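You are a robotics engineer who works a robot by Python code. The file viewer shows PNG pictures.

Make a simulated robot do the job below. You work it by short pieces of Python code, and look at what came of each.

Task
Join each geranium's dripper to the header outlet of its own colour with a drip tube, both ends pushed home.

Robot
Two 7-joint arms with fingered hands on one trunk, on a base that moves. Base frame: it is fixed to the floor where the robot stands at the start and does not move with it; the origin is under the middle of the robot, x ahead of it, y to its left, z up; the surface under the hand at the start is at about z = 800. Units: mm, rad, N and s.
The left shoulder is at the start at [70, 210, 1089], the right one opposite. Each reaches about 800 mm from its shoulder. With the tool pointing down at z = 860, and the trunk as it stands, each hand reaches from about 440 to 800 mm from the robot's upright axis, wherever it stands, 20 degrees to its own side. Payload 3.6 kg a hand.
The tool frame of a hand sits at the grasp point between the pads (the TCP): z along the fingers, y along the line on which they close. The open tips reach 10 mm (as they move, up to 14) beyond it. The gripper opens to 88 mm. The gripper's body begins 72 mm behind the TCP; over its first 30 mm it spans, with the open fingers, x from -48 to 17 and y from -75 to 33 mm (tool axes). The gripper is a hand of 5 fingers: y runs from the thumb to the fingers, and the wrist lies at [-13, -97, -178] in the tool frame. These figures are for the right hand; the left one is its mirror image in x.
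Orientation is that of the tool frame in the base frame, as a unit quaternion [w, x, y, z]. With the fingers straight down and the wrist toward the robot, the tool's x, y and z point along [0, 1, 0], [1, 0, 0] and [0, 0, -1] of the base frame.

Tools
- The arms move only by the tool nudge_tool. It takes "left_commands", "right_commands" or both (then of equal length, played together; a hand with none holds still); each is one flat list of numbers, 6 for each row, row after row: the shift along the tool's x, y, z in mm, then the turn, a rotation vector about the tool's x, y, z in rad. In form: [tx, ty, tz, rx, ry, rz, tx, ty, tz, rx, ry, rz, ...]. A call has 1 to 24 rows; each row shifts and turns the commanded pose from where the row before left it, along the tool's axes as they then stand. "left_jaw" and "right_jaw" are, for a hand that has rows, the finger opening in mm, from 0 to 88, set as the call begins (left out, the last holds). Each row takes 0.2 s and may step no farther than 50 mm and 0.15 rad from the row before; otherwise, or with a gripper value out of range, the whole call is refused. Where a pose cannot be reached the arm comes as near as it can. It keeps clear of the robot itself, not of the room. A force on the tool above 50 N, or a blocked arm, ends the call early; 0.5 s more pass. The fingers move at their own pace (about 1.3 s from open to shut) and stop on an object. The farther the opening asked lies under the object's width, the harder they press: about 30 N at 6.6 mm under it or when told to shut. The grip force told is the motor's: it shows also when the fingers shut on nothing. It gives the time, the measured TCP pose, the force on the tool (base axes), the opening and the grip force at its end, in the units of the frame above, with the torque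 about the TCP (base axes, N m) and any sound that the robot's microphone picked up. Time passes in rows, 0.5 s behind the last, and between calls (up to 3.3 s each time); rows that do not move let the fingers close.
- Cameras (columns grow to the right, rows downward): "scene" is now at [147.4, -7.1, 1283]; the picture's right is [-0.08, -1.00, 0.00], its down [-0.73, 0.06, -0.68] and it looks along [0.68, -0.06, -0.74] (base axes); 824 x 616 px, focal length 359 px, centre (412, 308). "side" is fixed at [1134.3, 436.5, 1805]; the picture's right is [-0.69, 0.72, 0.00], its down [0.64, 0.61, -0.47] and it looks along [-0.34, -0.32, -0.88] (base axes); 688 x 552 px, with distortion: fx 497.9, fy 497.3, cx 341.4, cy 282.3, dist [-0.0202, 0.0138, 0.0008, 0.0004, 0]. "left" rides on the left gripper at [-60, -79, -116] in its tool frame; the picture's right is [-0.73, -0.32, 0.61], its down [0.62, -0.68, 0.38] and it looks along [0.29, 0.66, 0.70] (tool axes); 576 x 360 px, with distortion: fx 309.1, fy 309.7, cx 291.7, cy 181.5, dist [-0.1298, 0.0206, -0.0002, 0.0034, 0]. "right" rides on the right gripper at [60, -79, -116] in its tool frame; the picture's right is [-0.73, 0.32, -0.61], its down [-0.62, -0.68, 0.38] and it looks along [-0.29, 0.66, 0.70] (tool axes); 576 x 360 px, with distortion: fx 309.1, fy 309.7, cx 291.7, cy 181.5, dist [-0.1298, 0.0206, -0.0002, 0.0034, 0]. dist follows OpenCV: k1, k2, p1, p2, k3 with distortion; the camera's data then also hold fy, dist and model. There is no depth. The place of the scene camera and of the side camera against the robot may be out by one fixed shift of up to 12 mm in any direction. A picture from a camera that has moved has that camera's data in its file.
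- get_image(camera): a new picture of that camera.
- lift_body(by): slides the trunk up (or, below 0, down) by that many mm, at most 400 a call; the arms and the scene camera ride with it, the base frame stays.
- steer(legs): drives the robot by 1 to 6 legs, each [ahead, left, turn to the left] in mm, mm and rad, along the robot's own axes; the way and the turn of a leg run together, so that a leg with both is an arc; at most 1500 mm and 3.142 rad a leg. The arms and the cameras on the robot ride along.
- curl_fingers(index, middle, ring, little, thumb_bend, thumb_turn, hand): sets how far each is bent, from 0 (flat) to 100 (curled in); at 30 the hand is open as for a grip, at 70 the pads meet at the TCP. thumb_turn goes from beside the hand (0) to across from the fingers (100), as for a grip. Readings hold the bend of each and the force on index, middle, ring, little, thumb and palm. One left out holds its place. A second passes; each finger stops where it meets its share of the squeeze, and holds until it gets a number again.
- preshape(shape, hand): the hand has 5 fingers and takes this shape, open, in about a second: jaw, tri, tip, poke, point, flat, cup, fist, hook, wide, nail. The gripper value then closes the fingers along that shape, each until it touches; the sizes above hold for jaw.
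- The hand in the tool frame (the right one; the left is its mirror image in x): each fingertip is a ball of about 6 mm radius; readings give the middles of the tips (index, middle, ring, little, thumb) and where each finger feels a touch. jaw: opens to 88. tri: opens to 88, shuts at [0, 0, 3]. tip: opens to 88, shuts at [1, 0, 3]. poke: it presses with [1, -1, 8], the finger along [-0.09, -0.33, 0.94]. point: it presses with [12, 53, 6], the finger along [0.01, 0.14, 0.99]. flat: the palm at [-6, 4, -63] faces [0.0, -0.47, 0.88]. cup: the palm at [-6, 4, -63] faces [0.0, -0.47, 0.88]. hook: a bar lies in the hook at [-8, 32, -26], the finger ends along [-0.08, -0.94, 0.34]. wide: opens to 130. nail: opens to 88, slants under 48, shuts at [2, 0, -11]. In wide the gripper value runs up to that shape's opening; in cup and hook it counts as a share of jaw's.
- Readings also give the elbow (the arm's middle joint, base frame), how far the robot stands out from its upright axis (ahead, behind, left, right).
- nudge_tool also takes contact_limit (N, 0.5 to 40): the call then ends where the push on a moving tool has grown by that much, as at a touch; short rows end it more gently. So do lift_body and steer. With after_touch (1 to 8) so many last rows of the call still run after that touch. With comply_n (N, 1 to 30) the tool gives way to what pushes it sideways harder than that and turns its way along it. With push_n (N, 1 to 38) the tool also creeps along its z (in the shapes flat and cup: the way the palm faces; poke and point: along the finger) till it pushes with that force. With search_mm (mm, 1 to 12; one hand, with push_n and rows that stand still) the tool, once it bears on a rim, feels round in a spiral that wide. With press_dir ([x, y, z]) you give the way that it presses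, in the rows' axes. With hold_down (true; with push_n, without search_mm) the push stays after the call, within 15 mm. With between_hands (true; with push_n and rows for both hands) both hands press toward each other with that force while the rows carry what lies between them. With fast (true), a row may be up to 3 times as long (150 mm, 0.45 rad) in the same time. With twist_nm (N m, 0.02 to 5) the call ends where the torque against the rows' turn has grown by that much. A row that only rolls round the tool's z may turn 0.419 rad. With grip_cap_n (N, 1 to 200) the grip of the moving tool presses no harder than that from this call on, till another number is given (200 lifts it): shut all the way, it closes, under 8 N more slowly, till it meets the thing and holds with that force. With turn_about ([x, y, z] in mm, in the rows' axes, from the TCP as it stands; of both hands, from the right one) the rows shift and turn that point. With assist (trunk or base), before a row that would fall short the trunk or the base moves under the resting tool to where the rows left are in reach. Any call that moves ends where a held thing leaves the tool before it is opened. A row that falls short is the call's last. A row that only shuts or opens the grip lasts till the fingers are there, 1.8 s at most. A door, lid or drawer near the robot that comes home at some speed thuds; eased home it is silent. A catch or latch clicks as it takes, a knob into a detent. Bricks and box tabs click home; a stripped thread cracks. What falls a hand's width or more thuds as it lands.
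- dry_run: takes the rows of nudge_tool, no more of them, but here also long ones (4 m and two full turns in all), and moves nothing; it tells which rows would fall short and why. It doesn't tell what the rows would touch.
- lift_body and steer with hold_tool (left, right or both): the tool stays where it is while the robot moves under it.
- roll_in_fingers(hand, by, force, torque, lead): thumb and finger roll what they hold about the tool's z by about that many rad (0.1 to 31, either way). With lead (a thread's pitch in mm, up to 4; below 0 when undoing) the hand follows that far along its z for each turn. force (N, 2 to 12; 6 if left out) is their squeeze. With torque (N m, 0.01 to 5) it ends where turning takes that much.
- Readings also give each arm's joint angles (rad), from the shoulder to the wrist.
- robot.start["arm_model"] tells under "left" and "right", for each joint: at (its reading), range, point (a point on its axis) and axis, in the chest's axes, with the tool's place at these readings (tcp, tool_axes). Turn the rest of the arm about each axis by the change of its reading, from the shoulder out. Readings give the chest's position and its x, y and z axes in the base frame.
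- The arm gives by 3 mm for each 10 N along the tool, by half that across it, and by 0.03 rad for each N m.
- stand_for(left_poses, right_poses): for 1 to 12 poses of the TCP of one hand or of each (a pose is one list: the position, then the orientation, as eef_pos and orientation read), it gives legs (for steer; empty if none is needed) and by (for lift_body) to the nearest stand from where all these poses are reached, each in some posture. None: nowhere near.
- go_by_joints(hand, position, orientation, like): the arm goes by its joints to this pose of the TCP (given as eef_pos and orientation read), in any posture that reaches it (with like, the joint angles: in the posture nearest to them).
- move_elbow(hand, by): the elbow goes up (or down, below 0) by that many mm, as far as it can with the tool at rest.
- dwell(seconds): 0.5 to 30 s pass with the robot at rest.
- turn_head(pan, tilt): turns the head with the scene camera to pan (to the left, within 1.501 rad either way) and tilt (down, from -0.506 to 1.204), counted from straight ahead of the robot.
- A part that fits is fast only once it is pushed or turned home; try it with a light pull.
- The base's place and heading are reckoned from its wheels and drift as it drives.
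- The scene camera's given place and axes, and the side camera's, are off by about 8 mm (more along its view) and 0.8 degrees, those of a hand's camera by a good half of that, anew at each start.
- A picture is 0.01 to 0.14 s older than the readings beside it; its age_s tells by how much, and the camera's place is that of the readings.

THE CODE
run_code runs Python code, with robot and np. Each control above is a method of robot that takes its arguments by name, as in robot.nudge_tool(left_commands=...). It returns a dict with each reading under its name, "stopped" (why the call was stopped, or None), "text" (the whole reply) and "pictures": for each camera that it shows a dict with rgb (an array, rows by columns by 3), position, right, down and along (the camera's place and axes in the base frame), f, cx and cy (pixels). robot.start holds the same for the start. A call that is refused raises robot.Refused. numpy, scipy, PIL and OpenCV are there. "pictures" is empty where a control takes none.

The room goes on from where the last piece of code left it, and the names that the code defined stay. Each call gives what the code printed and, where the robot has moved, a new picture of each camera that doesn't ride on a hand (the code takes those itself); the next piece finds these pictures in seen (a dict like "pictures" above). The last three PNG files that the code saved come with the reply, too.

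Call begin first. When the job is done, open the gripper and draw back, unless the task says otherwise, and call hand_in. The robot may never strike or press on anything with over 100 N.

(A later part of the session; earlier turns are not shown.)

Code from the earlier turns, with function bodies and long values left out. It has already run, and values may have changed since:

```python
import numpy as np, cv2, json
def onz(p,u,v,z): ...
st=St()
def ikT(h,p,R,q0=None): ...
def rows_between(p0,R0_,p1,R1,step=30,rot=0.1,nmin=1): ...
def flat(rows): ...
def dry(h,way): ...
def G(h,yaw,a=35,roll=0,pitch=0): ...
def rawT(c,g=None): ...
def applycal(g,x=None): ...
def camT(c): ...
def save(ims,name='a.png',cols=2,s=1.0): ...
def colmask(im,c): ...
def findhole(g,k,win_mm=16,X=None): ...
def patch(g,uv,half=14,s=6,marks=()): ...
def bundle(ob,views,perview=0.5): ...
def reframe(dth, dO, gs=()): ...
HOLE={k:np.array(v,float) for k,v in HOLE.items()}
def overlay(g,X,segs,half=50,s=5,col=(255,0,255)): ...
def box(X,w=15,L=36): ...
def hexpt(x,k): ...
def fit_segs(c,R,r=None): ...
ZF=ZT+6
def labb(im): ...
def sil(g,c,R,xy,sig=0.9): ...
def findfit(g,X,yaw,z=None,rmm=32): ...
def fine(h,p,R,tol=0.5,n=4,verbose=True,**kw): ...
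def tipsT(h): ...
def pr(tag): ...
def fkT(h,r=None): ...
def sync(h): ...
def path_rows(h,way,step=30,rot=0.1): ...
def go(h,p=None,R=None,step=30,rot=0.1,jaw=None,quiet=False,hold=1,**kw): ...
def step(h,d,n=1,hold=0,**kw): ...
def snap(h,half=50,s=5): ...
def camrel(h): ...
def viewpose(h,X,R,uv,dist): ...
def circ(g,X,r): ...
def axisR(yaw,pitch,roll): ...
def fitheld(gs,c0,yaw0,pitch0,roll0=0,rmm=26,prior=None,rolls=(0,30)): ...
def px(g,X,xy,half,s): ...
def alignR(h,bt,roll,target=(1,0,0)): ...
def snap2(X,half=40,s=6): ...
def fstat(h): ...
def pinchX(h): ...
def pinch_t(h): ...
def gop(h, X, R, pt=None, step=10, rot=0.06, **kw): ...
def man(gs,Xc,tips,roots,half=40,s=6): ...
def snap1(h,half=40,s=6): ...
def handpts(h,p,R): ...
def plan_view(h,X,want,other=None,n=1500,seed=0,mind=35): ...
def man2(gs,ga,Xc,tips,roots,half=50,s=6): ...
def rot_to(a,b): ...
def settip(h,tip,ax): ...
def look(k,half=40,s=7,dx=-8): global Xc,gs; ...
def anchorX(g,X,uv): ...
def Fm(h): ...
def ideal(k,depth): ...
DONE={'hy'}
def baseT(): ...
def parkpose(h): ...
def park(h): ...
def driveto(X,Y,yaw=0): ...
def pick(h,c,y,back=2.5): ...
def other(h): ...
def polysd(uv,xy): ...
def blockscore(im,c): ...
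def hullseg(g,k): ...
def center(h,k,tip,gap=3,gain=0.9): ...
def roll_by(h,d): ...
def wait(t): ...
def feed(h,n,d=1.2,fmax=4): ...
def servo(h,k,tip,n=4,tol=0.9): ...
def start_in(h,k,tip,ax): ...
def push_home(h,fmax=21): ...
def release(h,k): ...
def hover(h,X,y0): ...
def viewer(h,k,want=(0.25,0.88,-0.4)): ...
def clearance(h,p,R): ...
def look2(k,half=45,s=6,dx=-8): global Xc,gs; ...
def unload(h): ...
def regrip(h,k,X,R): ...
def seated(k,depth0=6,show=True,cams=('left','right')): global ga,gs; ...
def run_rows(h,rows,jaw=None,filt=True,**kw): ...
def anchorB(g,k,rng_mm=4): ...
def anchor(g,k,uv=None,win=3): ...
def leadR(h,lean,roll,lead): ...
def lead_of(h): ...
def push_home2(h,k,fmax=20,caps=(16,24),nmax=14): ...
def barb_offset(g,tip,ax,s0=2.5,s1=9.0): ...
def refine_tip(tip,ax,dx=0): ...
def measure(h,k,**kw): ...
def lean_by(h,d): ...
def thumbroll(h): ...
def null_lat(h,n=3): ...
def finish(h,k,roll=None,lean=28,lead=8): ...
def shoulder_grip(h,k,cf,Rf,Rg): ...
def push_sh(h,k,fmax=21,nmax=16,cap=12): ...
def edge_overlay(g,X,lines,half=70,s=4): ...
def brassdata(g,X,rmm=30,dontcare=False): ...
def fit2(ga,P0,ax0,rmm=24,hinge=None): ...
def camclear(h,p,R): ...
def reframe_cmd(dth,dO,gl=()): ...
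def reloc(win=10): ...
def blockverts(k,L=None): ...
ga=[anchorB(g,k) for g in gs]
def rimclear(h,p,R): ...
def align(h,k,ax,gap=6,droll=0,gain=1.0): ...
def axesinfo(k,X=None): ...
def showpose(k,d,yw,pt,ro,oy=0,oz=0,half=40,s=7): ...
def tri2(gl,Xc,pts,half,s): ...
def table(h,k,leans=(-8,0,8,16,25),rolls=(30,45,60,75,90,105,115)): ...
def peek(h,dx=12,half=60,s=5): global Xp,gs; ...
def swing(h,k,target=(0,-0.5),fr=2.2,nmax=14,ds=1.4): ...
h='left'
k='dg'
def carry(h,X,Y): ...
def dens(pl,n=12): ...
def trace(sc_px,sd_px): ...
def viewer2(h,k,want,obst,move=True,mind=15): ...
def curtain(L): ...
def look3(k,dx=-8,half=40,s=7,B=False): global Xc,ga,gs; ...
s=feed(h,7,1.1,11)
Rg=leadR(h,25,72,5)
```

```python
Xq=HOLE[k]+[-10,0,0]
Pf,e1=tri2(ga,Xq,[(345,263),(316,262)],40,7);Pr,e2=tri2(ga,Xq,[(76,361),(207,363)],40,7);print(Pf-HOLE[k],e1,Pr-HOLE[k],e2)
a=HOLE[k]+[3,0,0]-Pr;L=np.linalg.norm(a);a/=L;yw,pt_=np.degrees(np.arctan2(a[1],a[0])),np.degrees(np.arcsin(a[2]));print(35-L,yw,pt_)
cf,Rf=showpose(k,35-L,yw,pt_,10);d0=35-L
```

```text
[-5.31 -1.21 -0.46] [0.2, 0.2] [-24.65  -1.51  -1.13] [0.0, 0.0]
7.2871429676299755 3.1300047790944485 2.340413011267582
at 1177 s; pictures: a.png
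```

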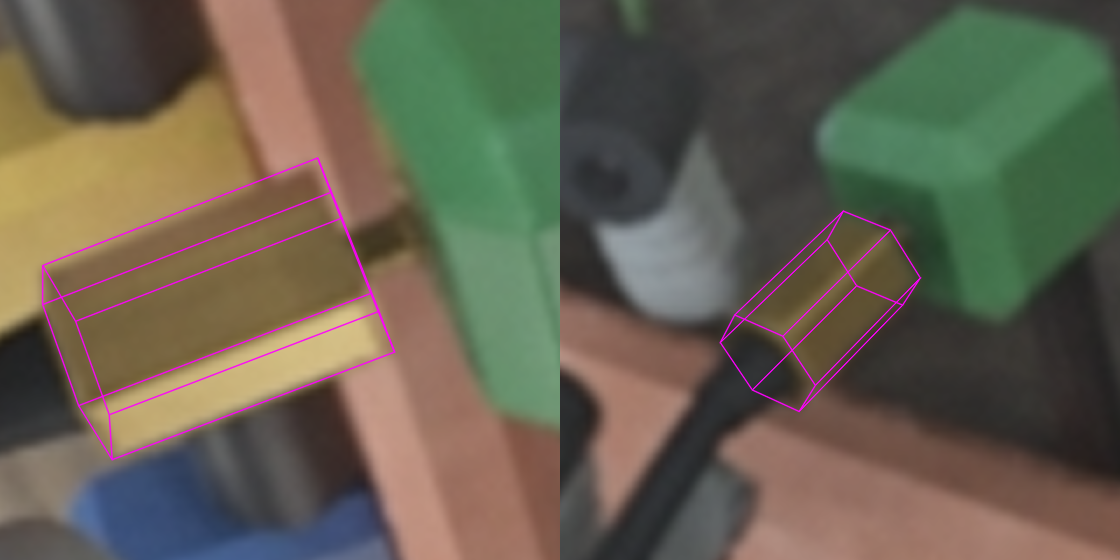

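```python
shoulder_grip(h,k,cf,Rf,Rg);print(pinchX(h)-HOLE[k])
st.x0=st.cmd[h][0][0]-d0
s=push_sh(h,k,fmax=19);print(s)
look3(k,dx=-14,half=40,s=7,B=True)
```

```text
open 0.7 grip 9.1 ff [2.8, 0.0, 2.5] tips [[-6.2, 2.9, -11.3], [7.7, -2.4, -49.5], [-2.0, -8.5, -11.6]] touch [[-8.1, 0.1, -8.7], None, [-4.1, -3.9, -14.3]] F [-2.07 -1.04  0.3 ] pos [ 21.93 -13.77 962.6 ]
[ 21.02  -2.91 968.69] [-0.81 -0.22 -0.07]
[0.   1.87 1.4 ] [-1.61 -0.69  0.05] -0.901448548557557
[-30.6   -1.65  -0.59]
x-28.7 F[-5.6, -1.0, -0.5] ld-1.4 w12.5 | x-28.7 F[-7.3, -0.3, 0.1] ld-1.6 w11.7 | x-29.1 F[-9.2, -0.8, -0.3] ld-2.8 w12.4 | x-28.6 F[-9.2, -1.7, 0.2] ld-2.8 w12.4 | x-27.6 F[-12.4, -1.8, 0.3] ld-4.0 w11.9 | x-27.3 F[-17.1, -1.9, 0.1] ld-3.9 w11.9 | x-27.1 F[-20.2, -1.7, -0.5] ld-3.8 w12.0
open 0.3 grip 12.3 ff [19.3, 0.0, 6.7] tips [[-4.3, 3.9, -11.1], [6.5, -2.1, -48.9], [-0.2, -7.1, -13.6]] touch [[-5.7, 4.0, -10.4], None, [-2.4, -3.2, -14.5]] F [-20.18  -1.95  -1.3 ] pos [ 26.24 -12.16 963.9 ]
False
at 1190 s; pictures: scene, side, a.png
```

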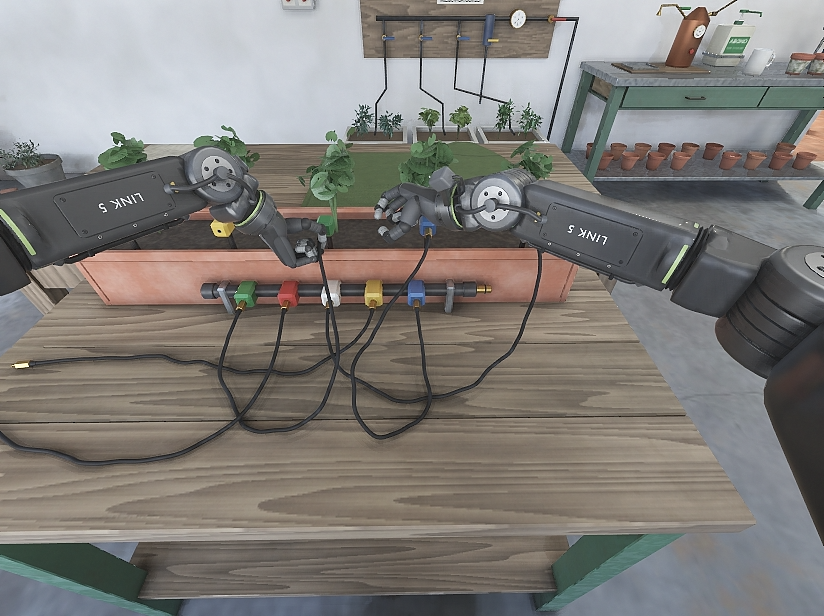

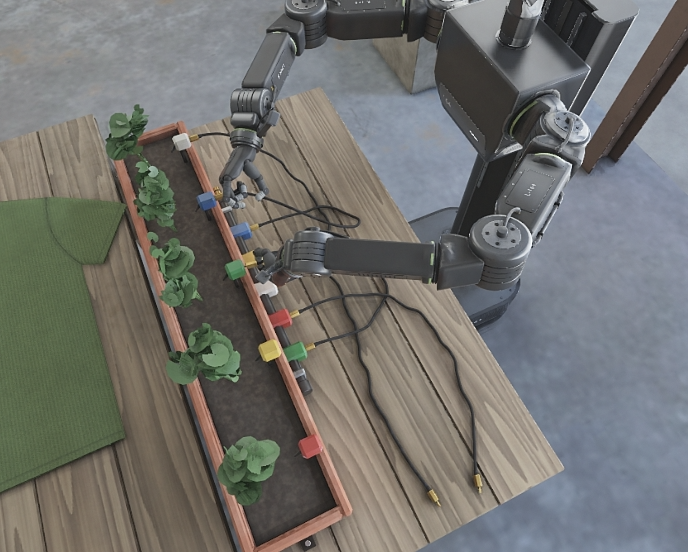

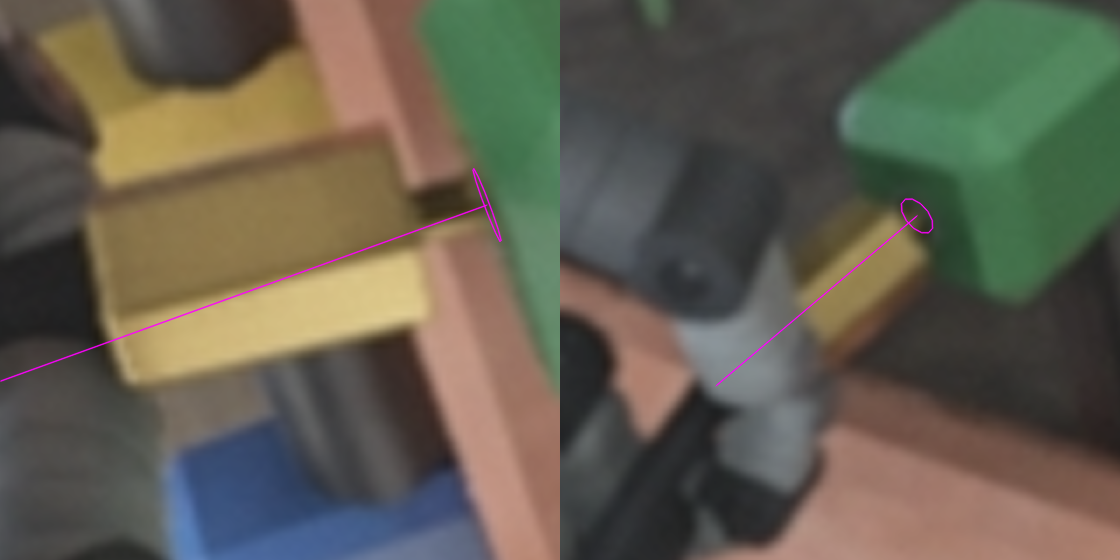

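```python
unload(h)
step(h,[0,0,0],n=4,jaw=24,filt=False)
gop(h,HOLE[k]+[-32,0,0]-2*Rg[:,2],Rg,step=2,rot=0.03,contact_limit=3)
look3(k,dx=-22,half=50,s=6,B=True);print([g.get('shift') for g in ga],pinchX(h)-HOLE[k]);axesinfo(k,HOLE[k]+[-28,0,0])
```

```text
unloaded [-0.88 -2.19  0.41] [ 20.09  -1.22 969.55]
[array([-0.8 , -0.47,  0.31]), array([-0.39, -0.62, -1.15])] [-31.89   2.93   0.34]
left pos [ 15.  99. 108.] [('X', [1.99, -0.73]), ('Y', [-0.68, -1.45]), ('Z', [0.35, 1.42])]
right pos [-115. -170.  141.] [('X', [0.87, -0.73]), ('Y', [-0.87, -0.32]), ('Z', [-0.35, -0.99])]
at 1195 s; pictures: scene, side, a.png
```

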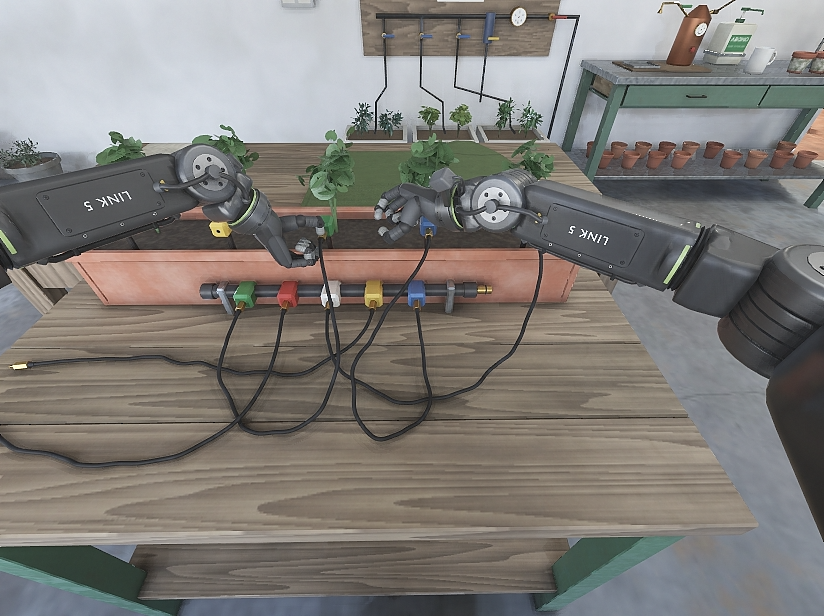

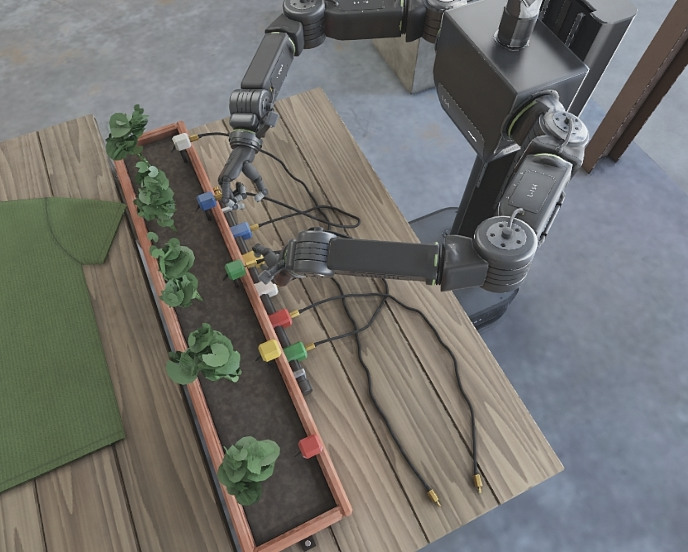

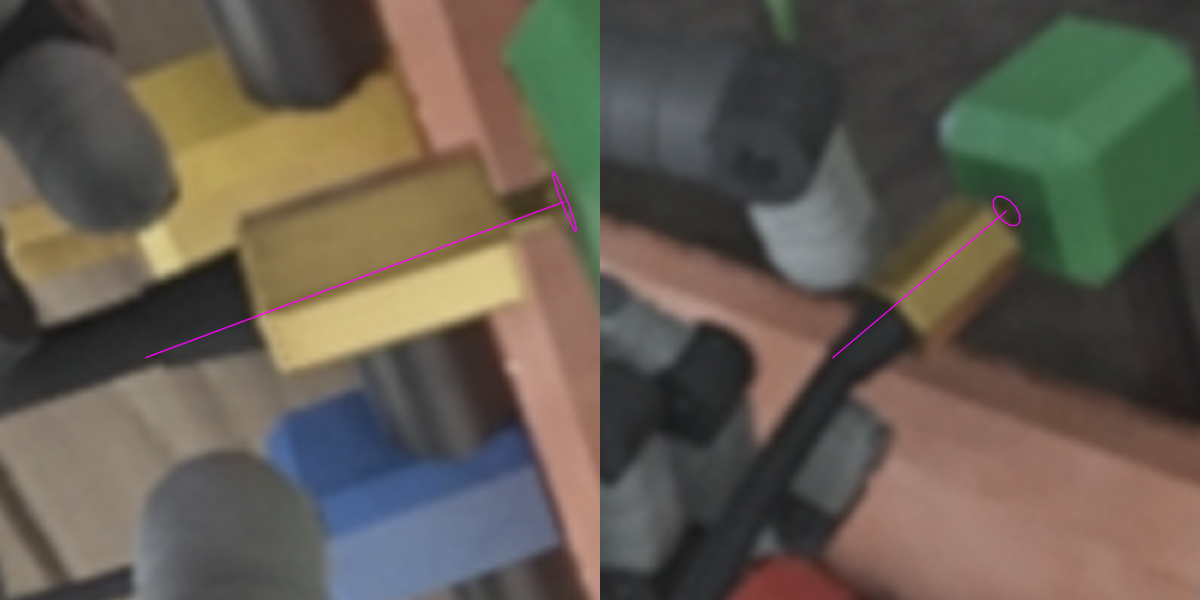

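```python
regrip(h,k,HOLE[k]+[-31,1.6,-1.8],Rg)
look3(k,dx=-22,half=50,s=6,B=True)
```

```text
open 0.5 grip 8.6 ff [6.7, 0.0, 7.0] tips [[-3.7, 5.3, -9.5], [6.3, -3.4, -48.5], [-2.3, -11.1, -10.9]] touch [[-2.6, 0.4, -9.2], None, [-4.4, -7.3, -8.3]] F [-1.33 -0.14 -0.6 ] pos [ 20.86  -7.36 963.5 ]
[ 19.47   1.93 969.27] [-0.47  0.13 -0.07]
at 1198 s; pictures: scene, side, a.png
```

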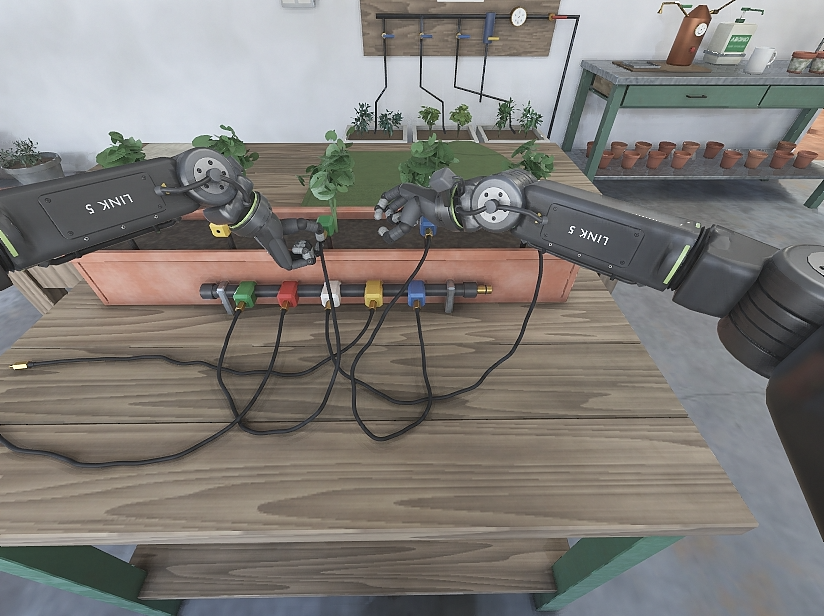

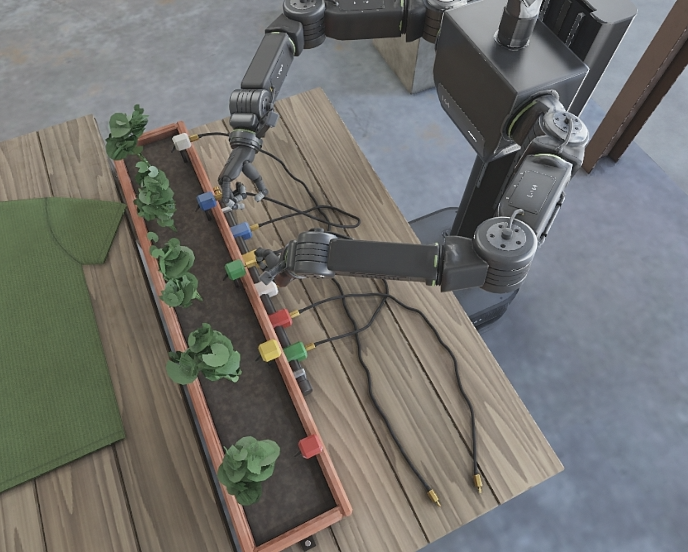

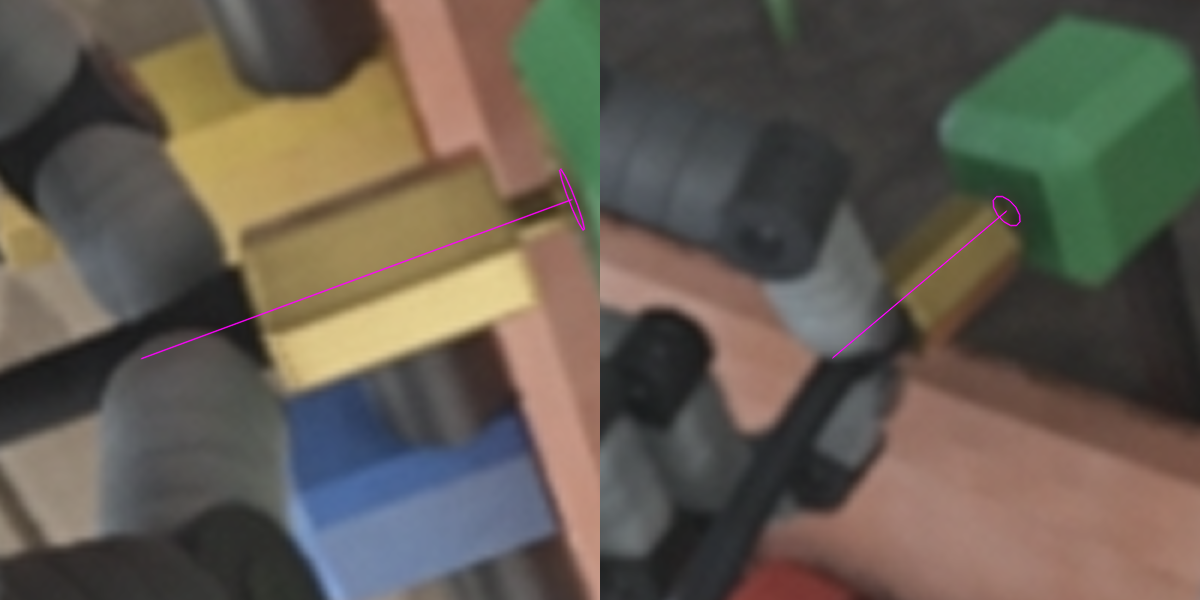

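```python
step(h,[0,0,0.4],hold=2,filt=False)
st.x0=st.cmd[h][0][0]-7.3
s=push_sh(h,k,fmax=19);print(s)
look3(k,dx=-16,half=45,s=6,B=True)
```

```text
> heard: snap
x-32.2 F[-2.7, 0.0, 0.3] ld-0.3 w13.7 | x-31.1 F[-6.0, -0.7, 0.3] ld-0.9 w15.4 | x-30.8 F[-6.4, 0.0, -0.0] ld-0.9 w15.4 | x-30.6 F[-10.8, -0.8, -0.2] ld-2.0 w14.7 | x-30.5 F[-13.1, -0.7, -0.4] ld-1.7 w15.4 | x-30.2 F[-15.2, -0.5, -1.2] ld-1.7 w15.4 | x-27.6 F[-11.5, -0.4, -0.3] ld-1.7 w15.4
open 0.8 grip 12.5 ff [15.8, 0.0, 9.0] tips [[-3.0, 4.7, -10.5], [6.6, -1.7, -49.2], [-0.5, -10.4, -12.1]] touch [[-4.7, 0.6, -7.7], None, [-2.2, -5.4, -9.1]] F [-11.92  -0.13  -0.7 ] pos [ 25.56  -8.37 964.5 ]
16.7/12.9 F[-12.6, -0.7, -0.3] | 17.7/13.0 F[-14.0, 0.2, 0.4]
True
at 1208 s; pictures: scene, side, a.png
```

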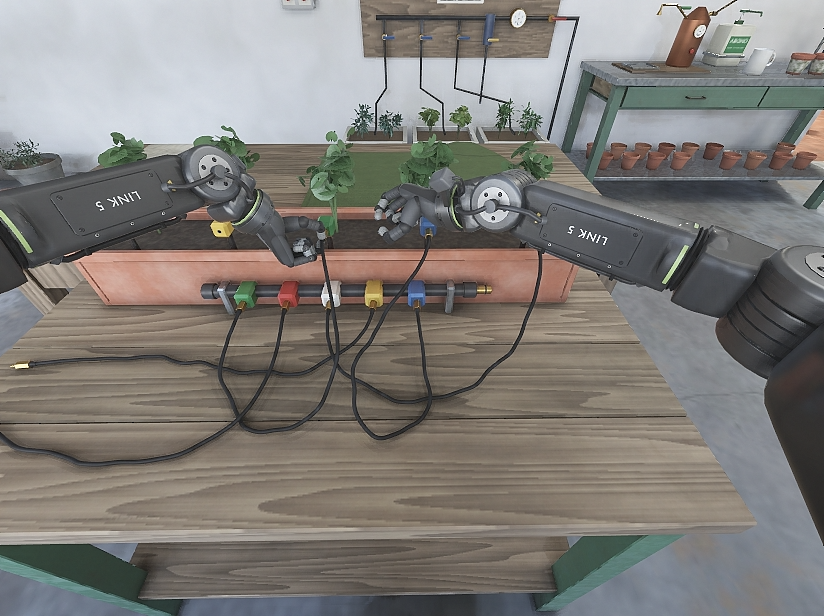

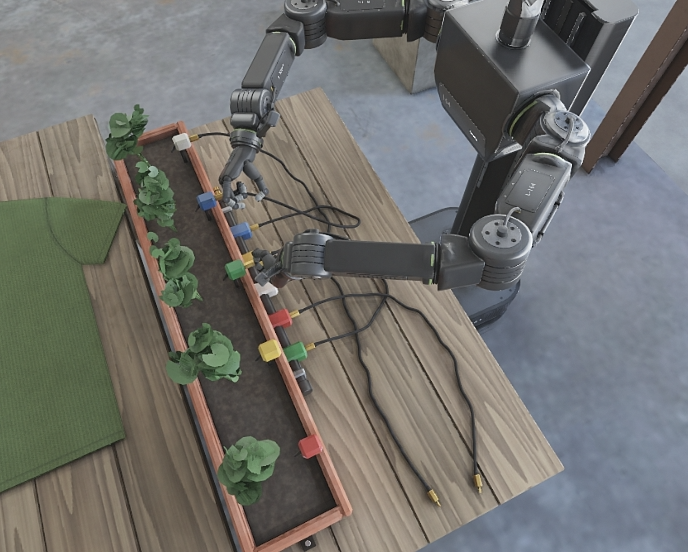

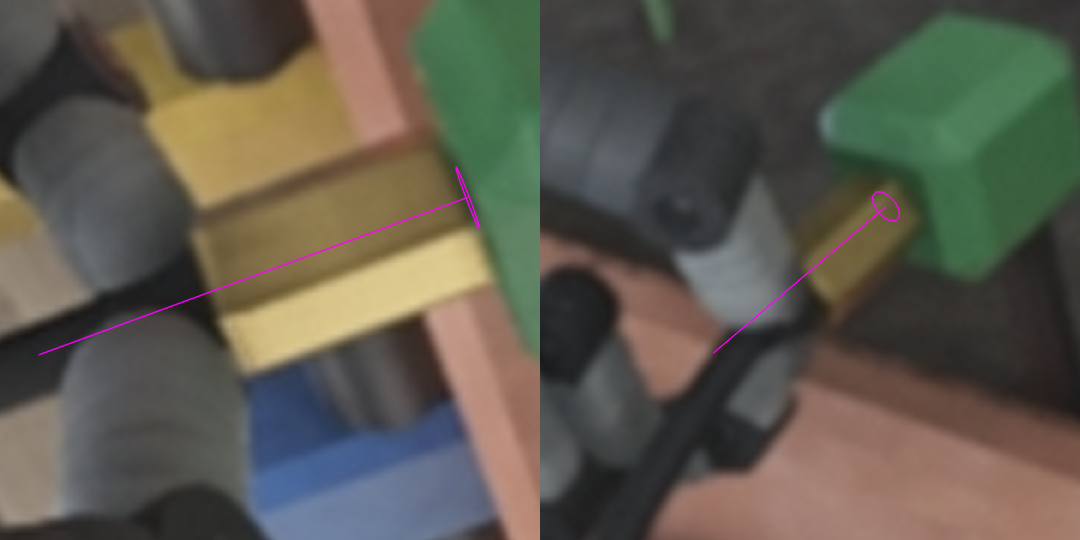

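```python
release(h,k);DONE.add(k)
xs,_=seated(k,12)
go('left',st.cmd['left'][0]+[-50,20,70],None,quiet=True)
go('right',st.cmd['right'][0]+[-60,-20,50],None,quiet=True)
def park(h,z=1060):
    pp,RR=parkpose(h);pp[2]=z;go(h,pp,RR,quiet=True)
park('left');park('right')
driveto(-660,200);driveto(-660,480);reloc()
```

```text
pull 13.0:-10.1 13.0:-6.5 6.9:-3.3 11.0:-2.6 10.9:-1.7 9.2:2.8
depth 12.0 yaw 2.8 pitch 1.4 roll 44 off [0.01 0.07] cost 53
right at [-200.8  -402.78 1062.5 ] err [-1.88 -2.17  2.5 ] 0.001 F [-0.63 -0.01  0.  ] open 24.7 grip 0.0
reloc [3.38 6.24] deg 0.33 [(0, 'dr', 0.2), (0, 'dy', 0.2), (1, 'dr', 0.1), (2, 'dr', 0.1), (2, 'dy', 0.2)]
base (array([-663.1 ,  472.15]), np.float64(0.0044939757435861205))
at 1233 s; pictures: scene, side, a.png
```

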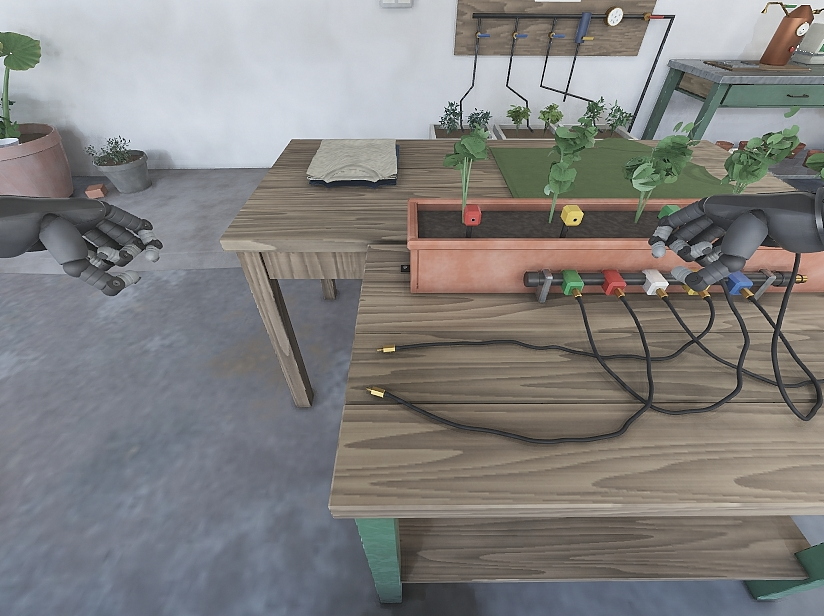

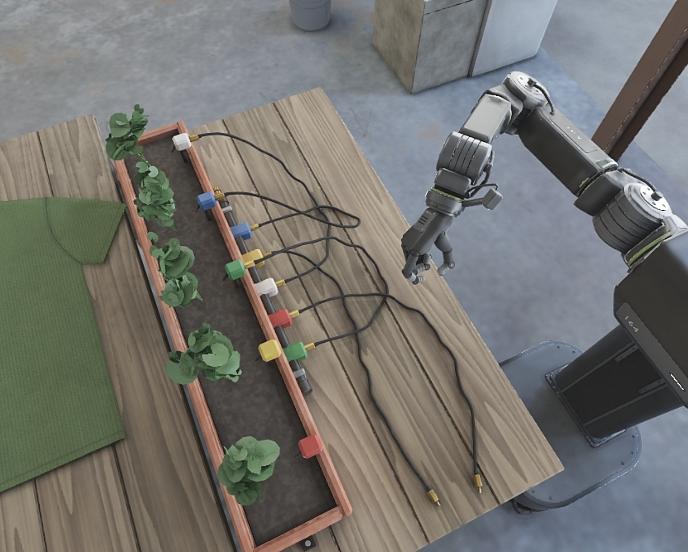

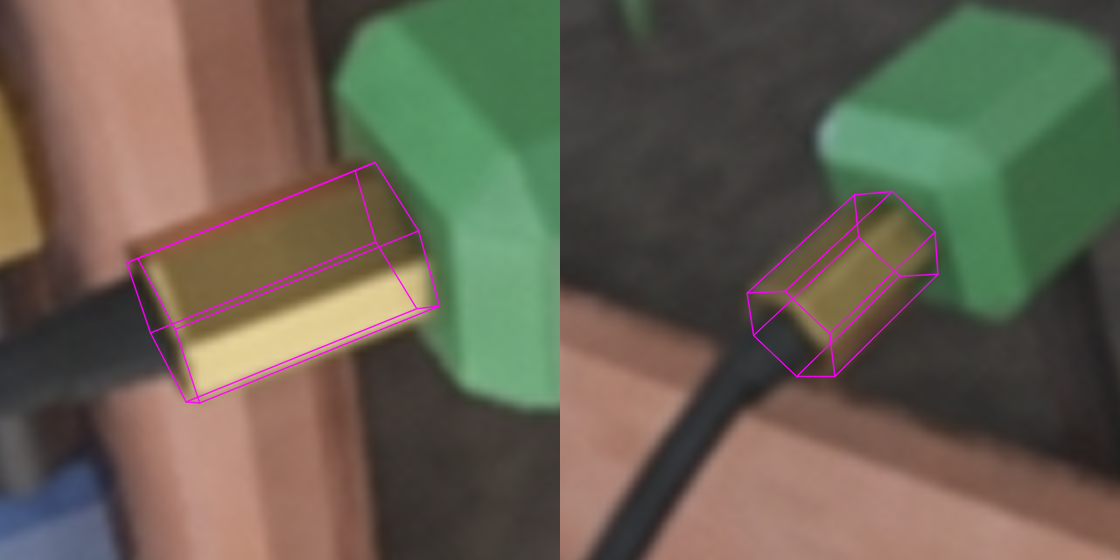

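```python
g=camT('scene');X=onz(g,389.5,349,ZF);X2=onz(g,378,351,ZF);print(X,X2)
h='right';k='dy'
print(ikT(h,X+[0,0,-8],G(h,100,0,0))[1:3])
c,y,im=hover(h,X,100);save([im],'a.png')
```

```text
[-107.46  505.9   806.3 ] [-112.05  525.66  806.3 ]
(np.float64(2.654254589054405e-13), np.float64(0.44183361443705305))
right at [-107.98  471.64  865.4 ] err [ 3.26  1.94 -0.9 ] 0.003 F [ 0.19  0.38 -0.3 ] open 24.7 grip 0.0
seen [-107.09  507.81  806.3 ] 96.5 12
at 1237 s; pictures: scene, side, a.png
```

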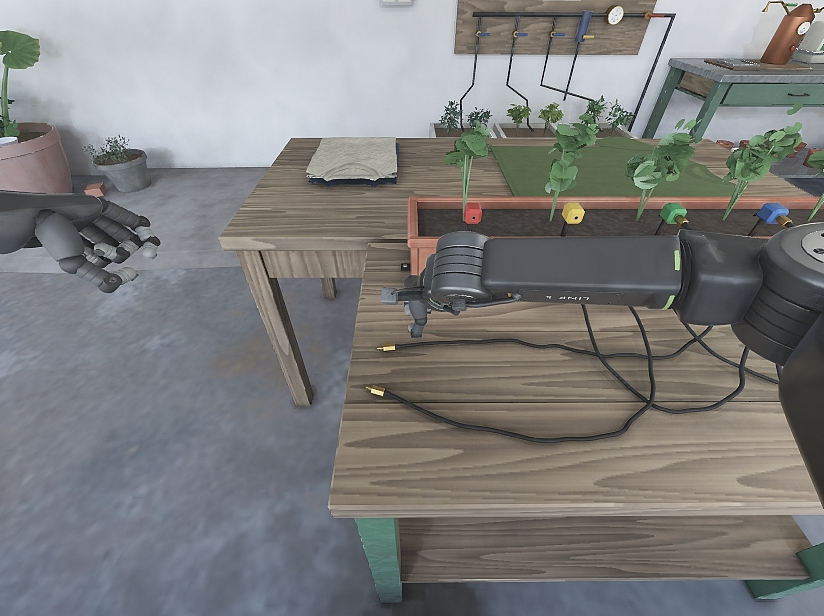

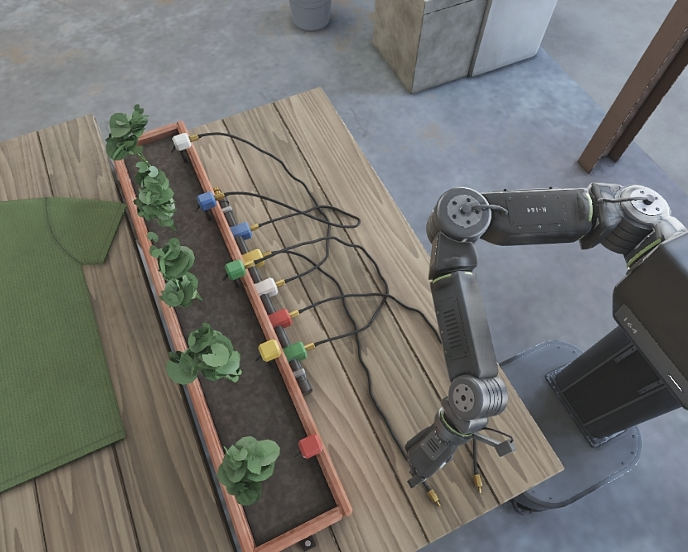

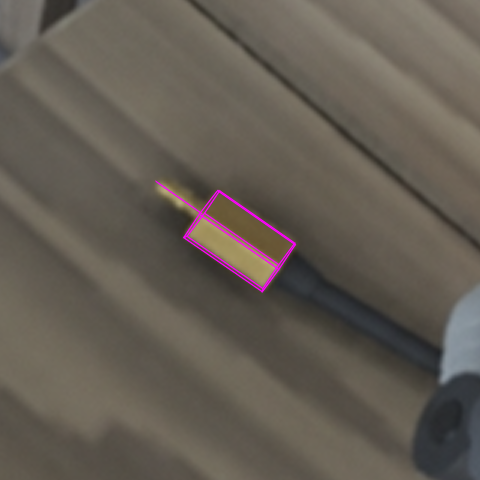

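```python
res=pick(h,c,y,back=3.5);print(res)
ims=[];snap1(h);save(ims,'a.png')
```

```text
gop err [-0.68 -3.14  1.8 ] F [0.53 0.6  0.5 ]
refined [-106.51  507.01  806.3 ] 96.8 9
STOPPED: stopped in row 8 (right hand): the force on the tool changed by as much as was asked; the commanded pose now lies on the row's line, as far along as the tool got
down [-0.35 -3.33  0.75]
open 7.8 grip 5.3 ff [3.7, 0.1, 3.6] tips [[2.8, 8.2, -11.7], [-6.9, -3.0, -47.9], [2.2, -13.1, -11.1]] touch [[2.9, 4.1, -10.8], None, [2.7, -8.1, -10.7]] F [-0.03  0.09 -0.3 ] pos [-108.28  502.5   809.7 ]
open 6.7 grip 9.1 ff [8.4, 0.0, 8.3] tips [[2.7, 7.8, -10.5], [-6.8, -2.9, -48.9], [1.7, -12.0, -11.9]] touch [[3.6, 4.8, -11.5], None, [2.5, -7.9, -10.6]] F [-0.48  0.15 -0.3 ] pos [-108.12  502.34  809.9 ]
(array([-106.71,  507.29,  806.3 ]), np.float64(96.64862769340147))
at 1247 s; pictures: scene, side, a.png
```

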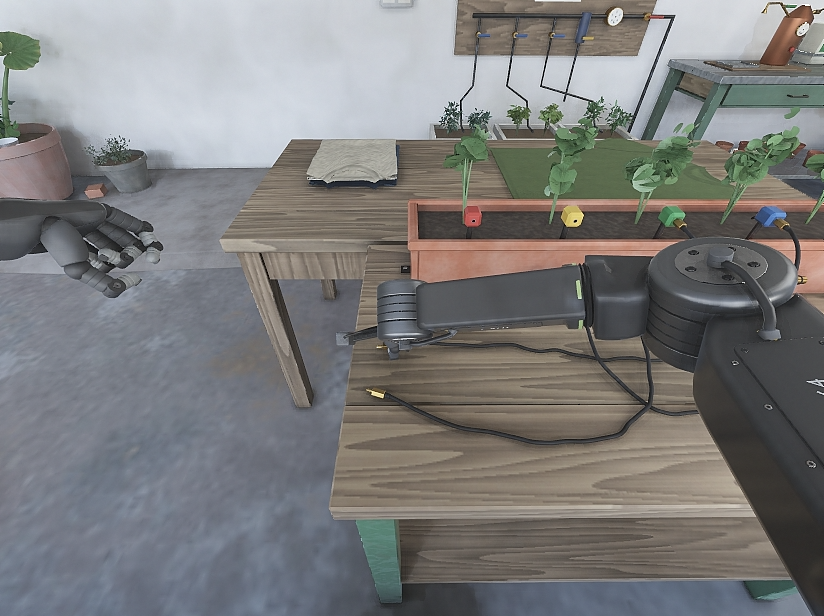

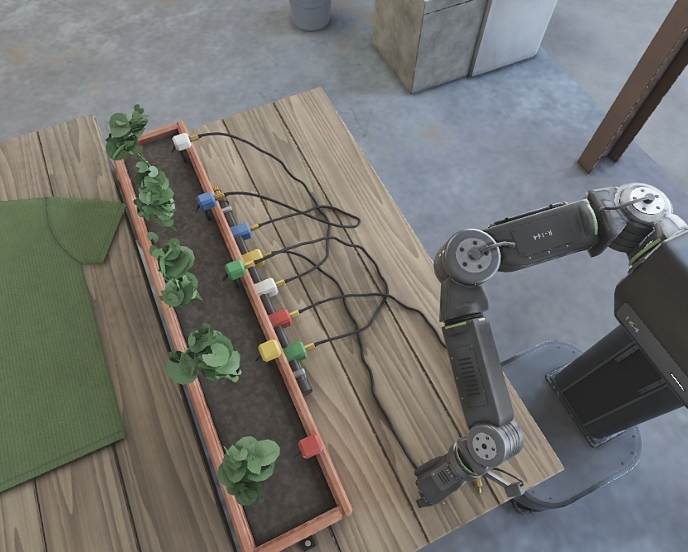

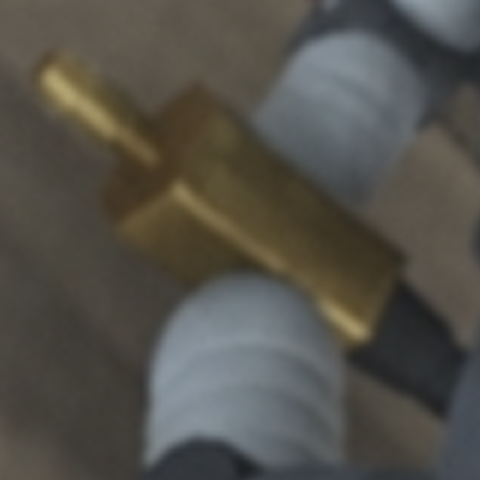

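```python
gop(h,[-135,450,845],G(h,68,12,8),step=10);fstat(h)
gop(h,[-140,395,885],G(h,25,25,50),step=10);fstat(h)
driveto(-638,325);print(pinchX(h))
gop(h,[-80,205,955],G(h,3,25,72),step=10);fstat(h)
reloc()
ims=[];snap1(h);save(ims,'a.png')
```

```text
open 6.7 grip 8.8 ff [8.4, 0.1, 8.4] tips [[2.7, 7.8, -10.5], [-6.8, -2.9, -48.9], [1.7, -12.0, -11.9]] touch [[3.2, 5.3, -10.5], None, [2.4, -8.2, -11.3]] F [-0.75 -0.58 -1.1 ] pos [-134.26  451.76  833.5 ]
open 6.6 grip 8.9 ff [8.6, 0.0, 8.3] tips [[2.7, 7.8, -10.5], [-6.8, -2.9, -48.9], [1.7, -12.0, -11.9]] touch [[1.7, 5.8, -10.9], None, [1.5, -8.0, -10.7]] F [ 0.73  0.04 -0.6 ] pos [-142.12  400.88  876.1 ]
[-115.76  244.35  884.48]
open 6.8 grip 9.3 ff [9.1, 0.0, 8.8] tips [[4.1, 7.5, -11.2], [-6.8, -2.9, -48.9], [1.7, -12.0, -11.9]] touch [[3.1, 4.4, -10.7], None, [3.1, -7.4, -10.7]] F [-0.35 -0.22  0.4 ] pos [-77.66 216.42 950.7 ]
reloc [1.97 0.8 ] deg 0.25 [(0, 'dr', 0.1), (0, 'dy', 0.1), (1, 'dr', 0.2), (1, 'dy', 0.1), (2, 'dr', 0.1), (2, 'dy', 0.0)]
base (array([-637.29,  329.03]), np.float64(-0.001837061009409835))
at 1259 s; pictures: scene, side, a.png
```

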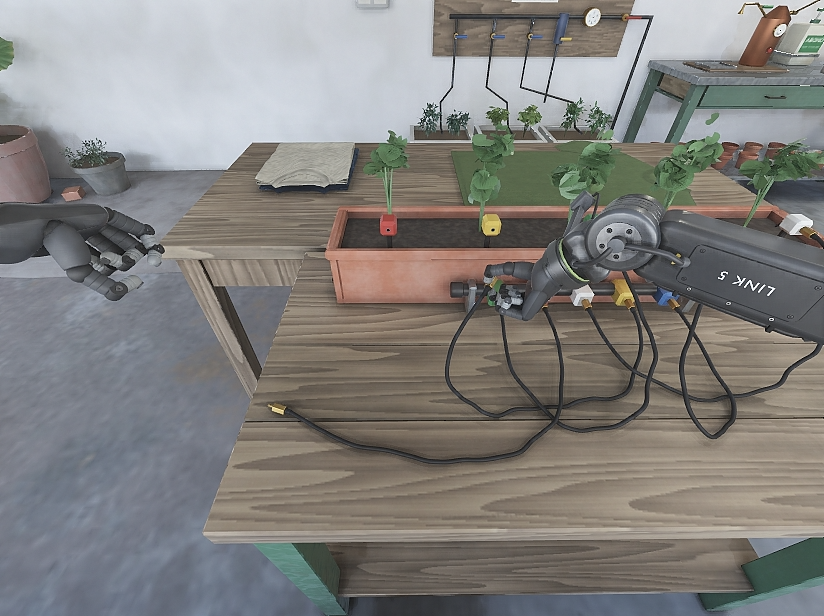

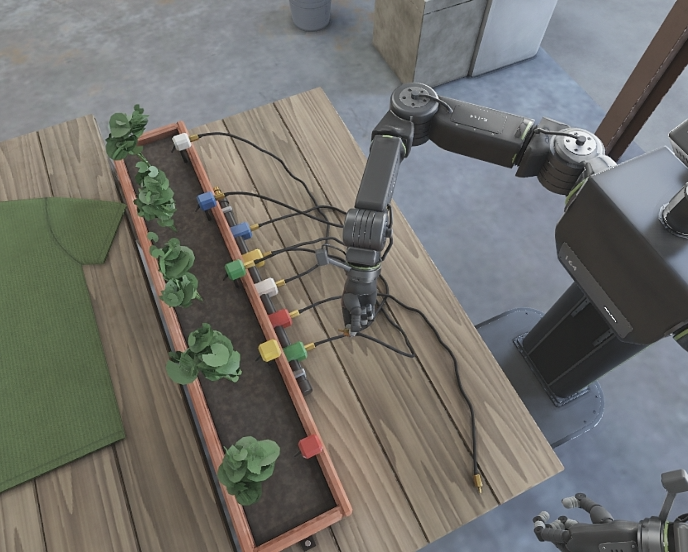

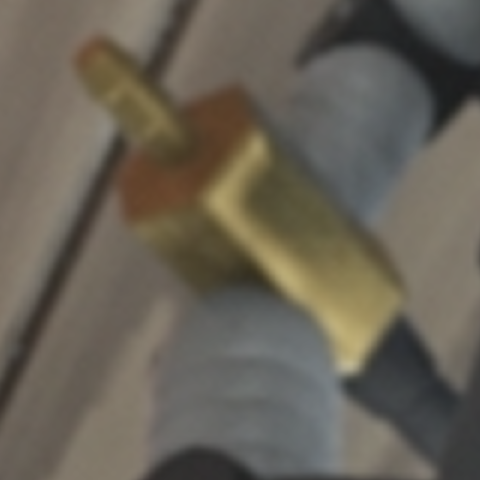

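```python
gop(h,HOLE[k]+[-48,8,-1],G(h,0,16,76),step=8);fstat(h)
viewer(h,k,(0.25,0.9,-0.35))
a0=st.cmd[h][1]@np.array([0.99,0,-0.13]);print(a0)
tip,ax=measure(h,k,ax0=a0);print(st.bt);fstat(h)
```

```text
open 7.1 grip 9.3 ff [9.1, 0.0, 8.6] tips [[3.3, 7.3, -11.1], [-6.8, -2.9, -48.9], [3.0, -12.5, -12.3]] touch [[2.7, 4.5, -11.2], None, [2.8, -7.7, -10.8]] F [ 0.28  0.73 -0.1 ] pos [  4.69 199.   962.9 ]
view [-35.57 287.45 934.52] [ 0.33 -0.82 -0.47] (-80, 60, 39, array([ 91., 144.]), 216, 15) mg 0.76
[ 0.92 -0.39  0.1 ]
tip-hole [-25.73  -4.18   2.36] yaw -26.9 pitch 9.5 dx 0.2 cost 106 pinch behind centre 2.6 shifts [array([0.9, 0.4, 0.1]), array([-1.3,  1.2,  0.7])]
   refined tip-hole [-25.7   -4.15   2.3 ] [np.float64(0.1), np.float64(0.0)]
[ 0.98 -0.05 -0.21]
open 6.4 grip 8.9 ff [7.9, 0.1, 7.6] tips [[3.3, 7.3, -11.1], [-6.8, -2.9, -48.9], [1.6, -11.6, -11.5]] touch [[1.8, 4.2, -11.6], None, [1.8, -7.1, -11.2]] F [0.95 0.64 0.2 ] pos [  4.18 197.99 962.2 ]
at 1269 s; pictures: scene, side, a.png
```

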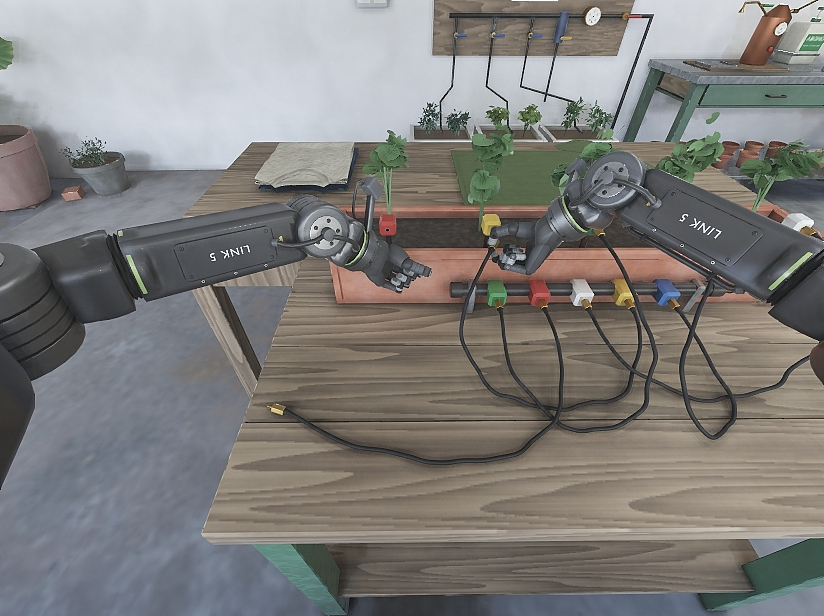

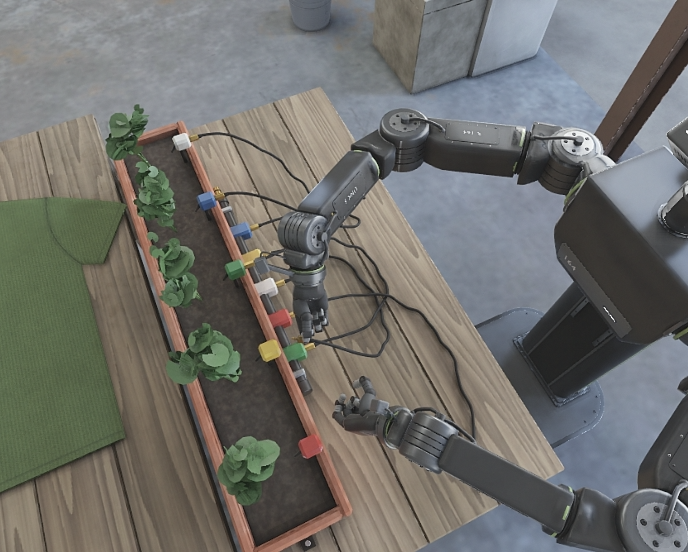

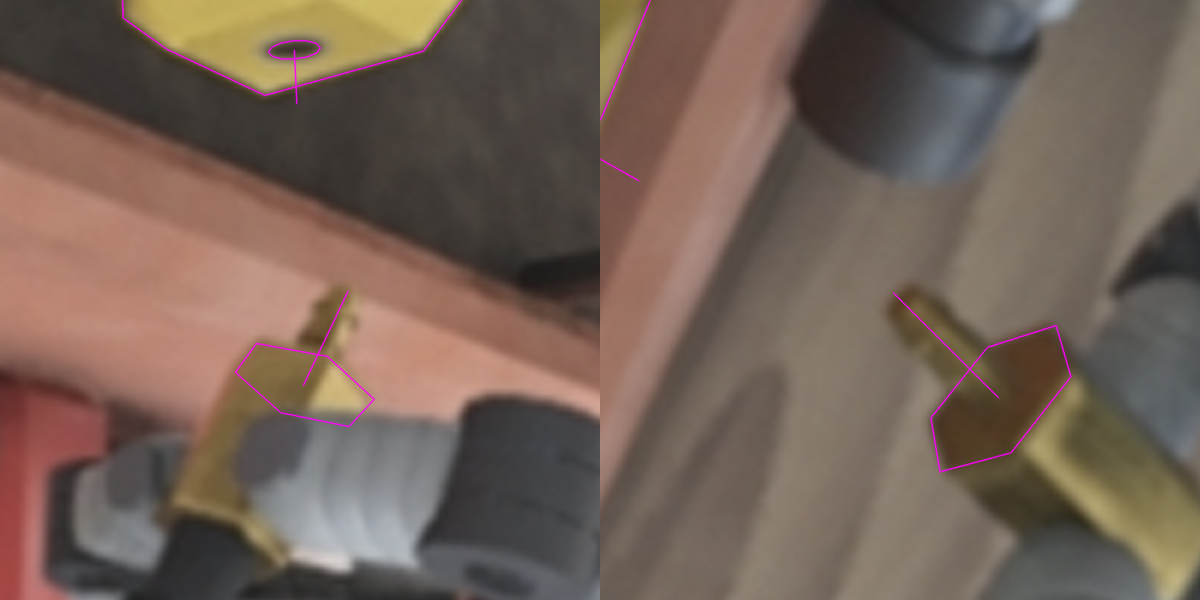

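```python
R=G(h,0,13,80);print(R@st.bt)
gop(h,HOLE[k]+[-7,1,0],R,pt=st.tt,step=4,rot=0.03);wait(1.5)
tip,ax=measure(h,k,ax0=R@st.bt);print(st.bt);fstat(h)
```

```text
[ 0.9  -0.41  0.12]
tip-hole [-7.97  1.71  0.62] yaw -27.2 pitch 8.3 dx 0.2 cost 410 pinch behind centre 4.0 shifts [array([1. , 0.3, 0.2]), array([-1.7,  0.6,  0.5])]
   refined tip-hole [-8.08  1.54  0.76] [np.float64(-0.2), np.float64(-0.1)]
[ 0.96 -0.06 -0.26]
open 6.2 grip 9.1 ff [8.2, 0.0, 8.1] tips [[3.3, 8.1, -10.1], [-6.8, -2.9, -48.9], [1.1, -12.3, -11.8]] touch [[2.7, 3.6, -10.9], None, [2.6, -7.9, -11.5]] F [ 1.07  0.89 -0.4 ] pos [ 19.88 204.34 962.9 ]
at 1273 s; pictures: scene, side, a.png
```

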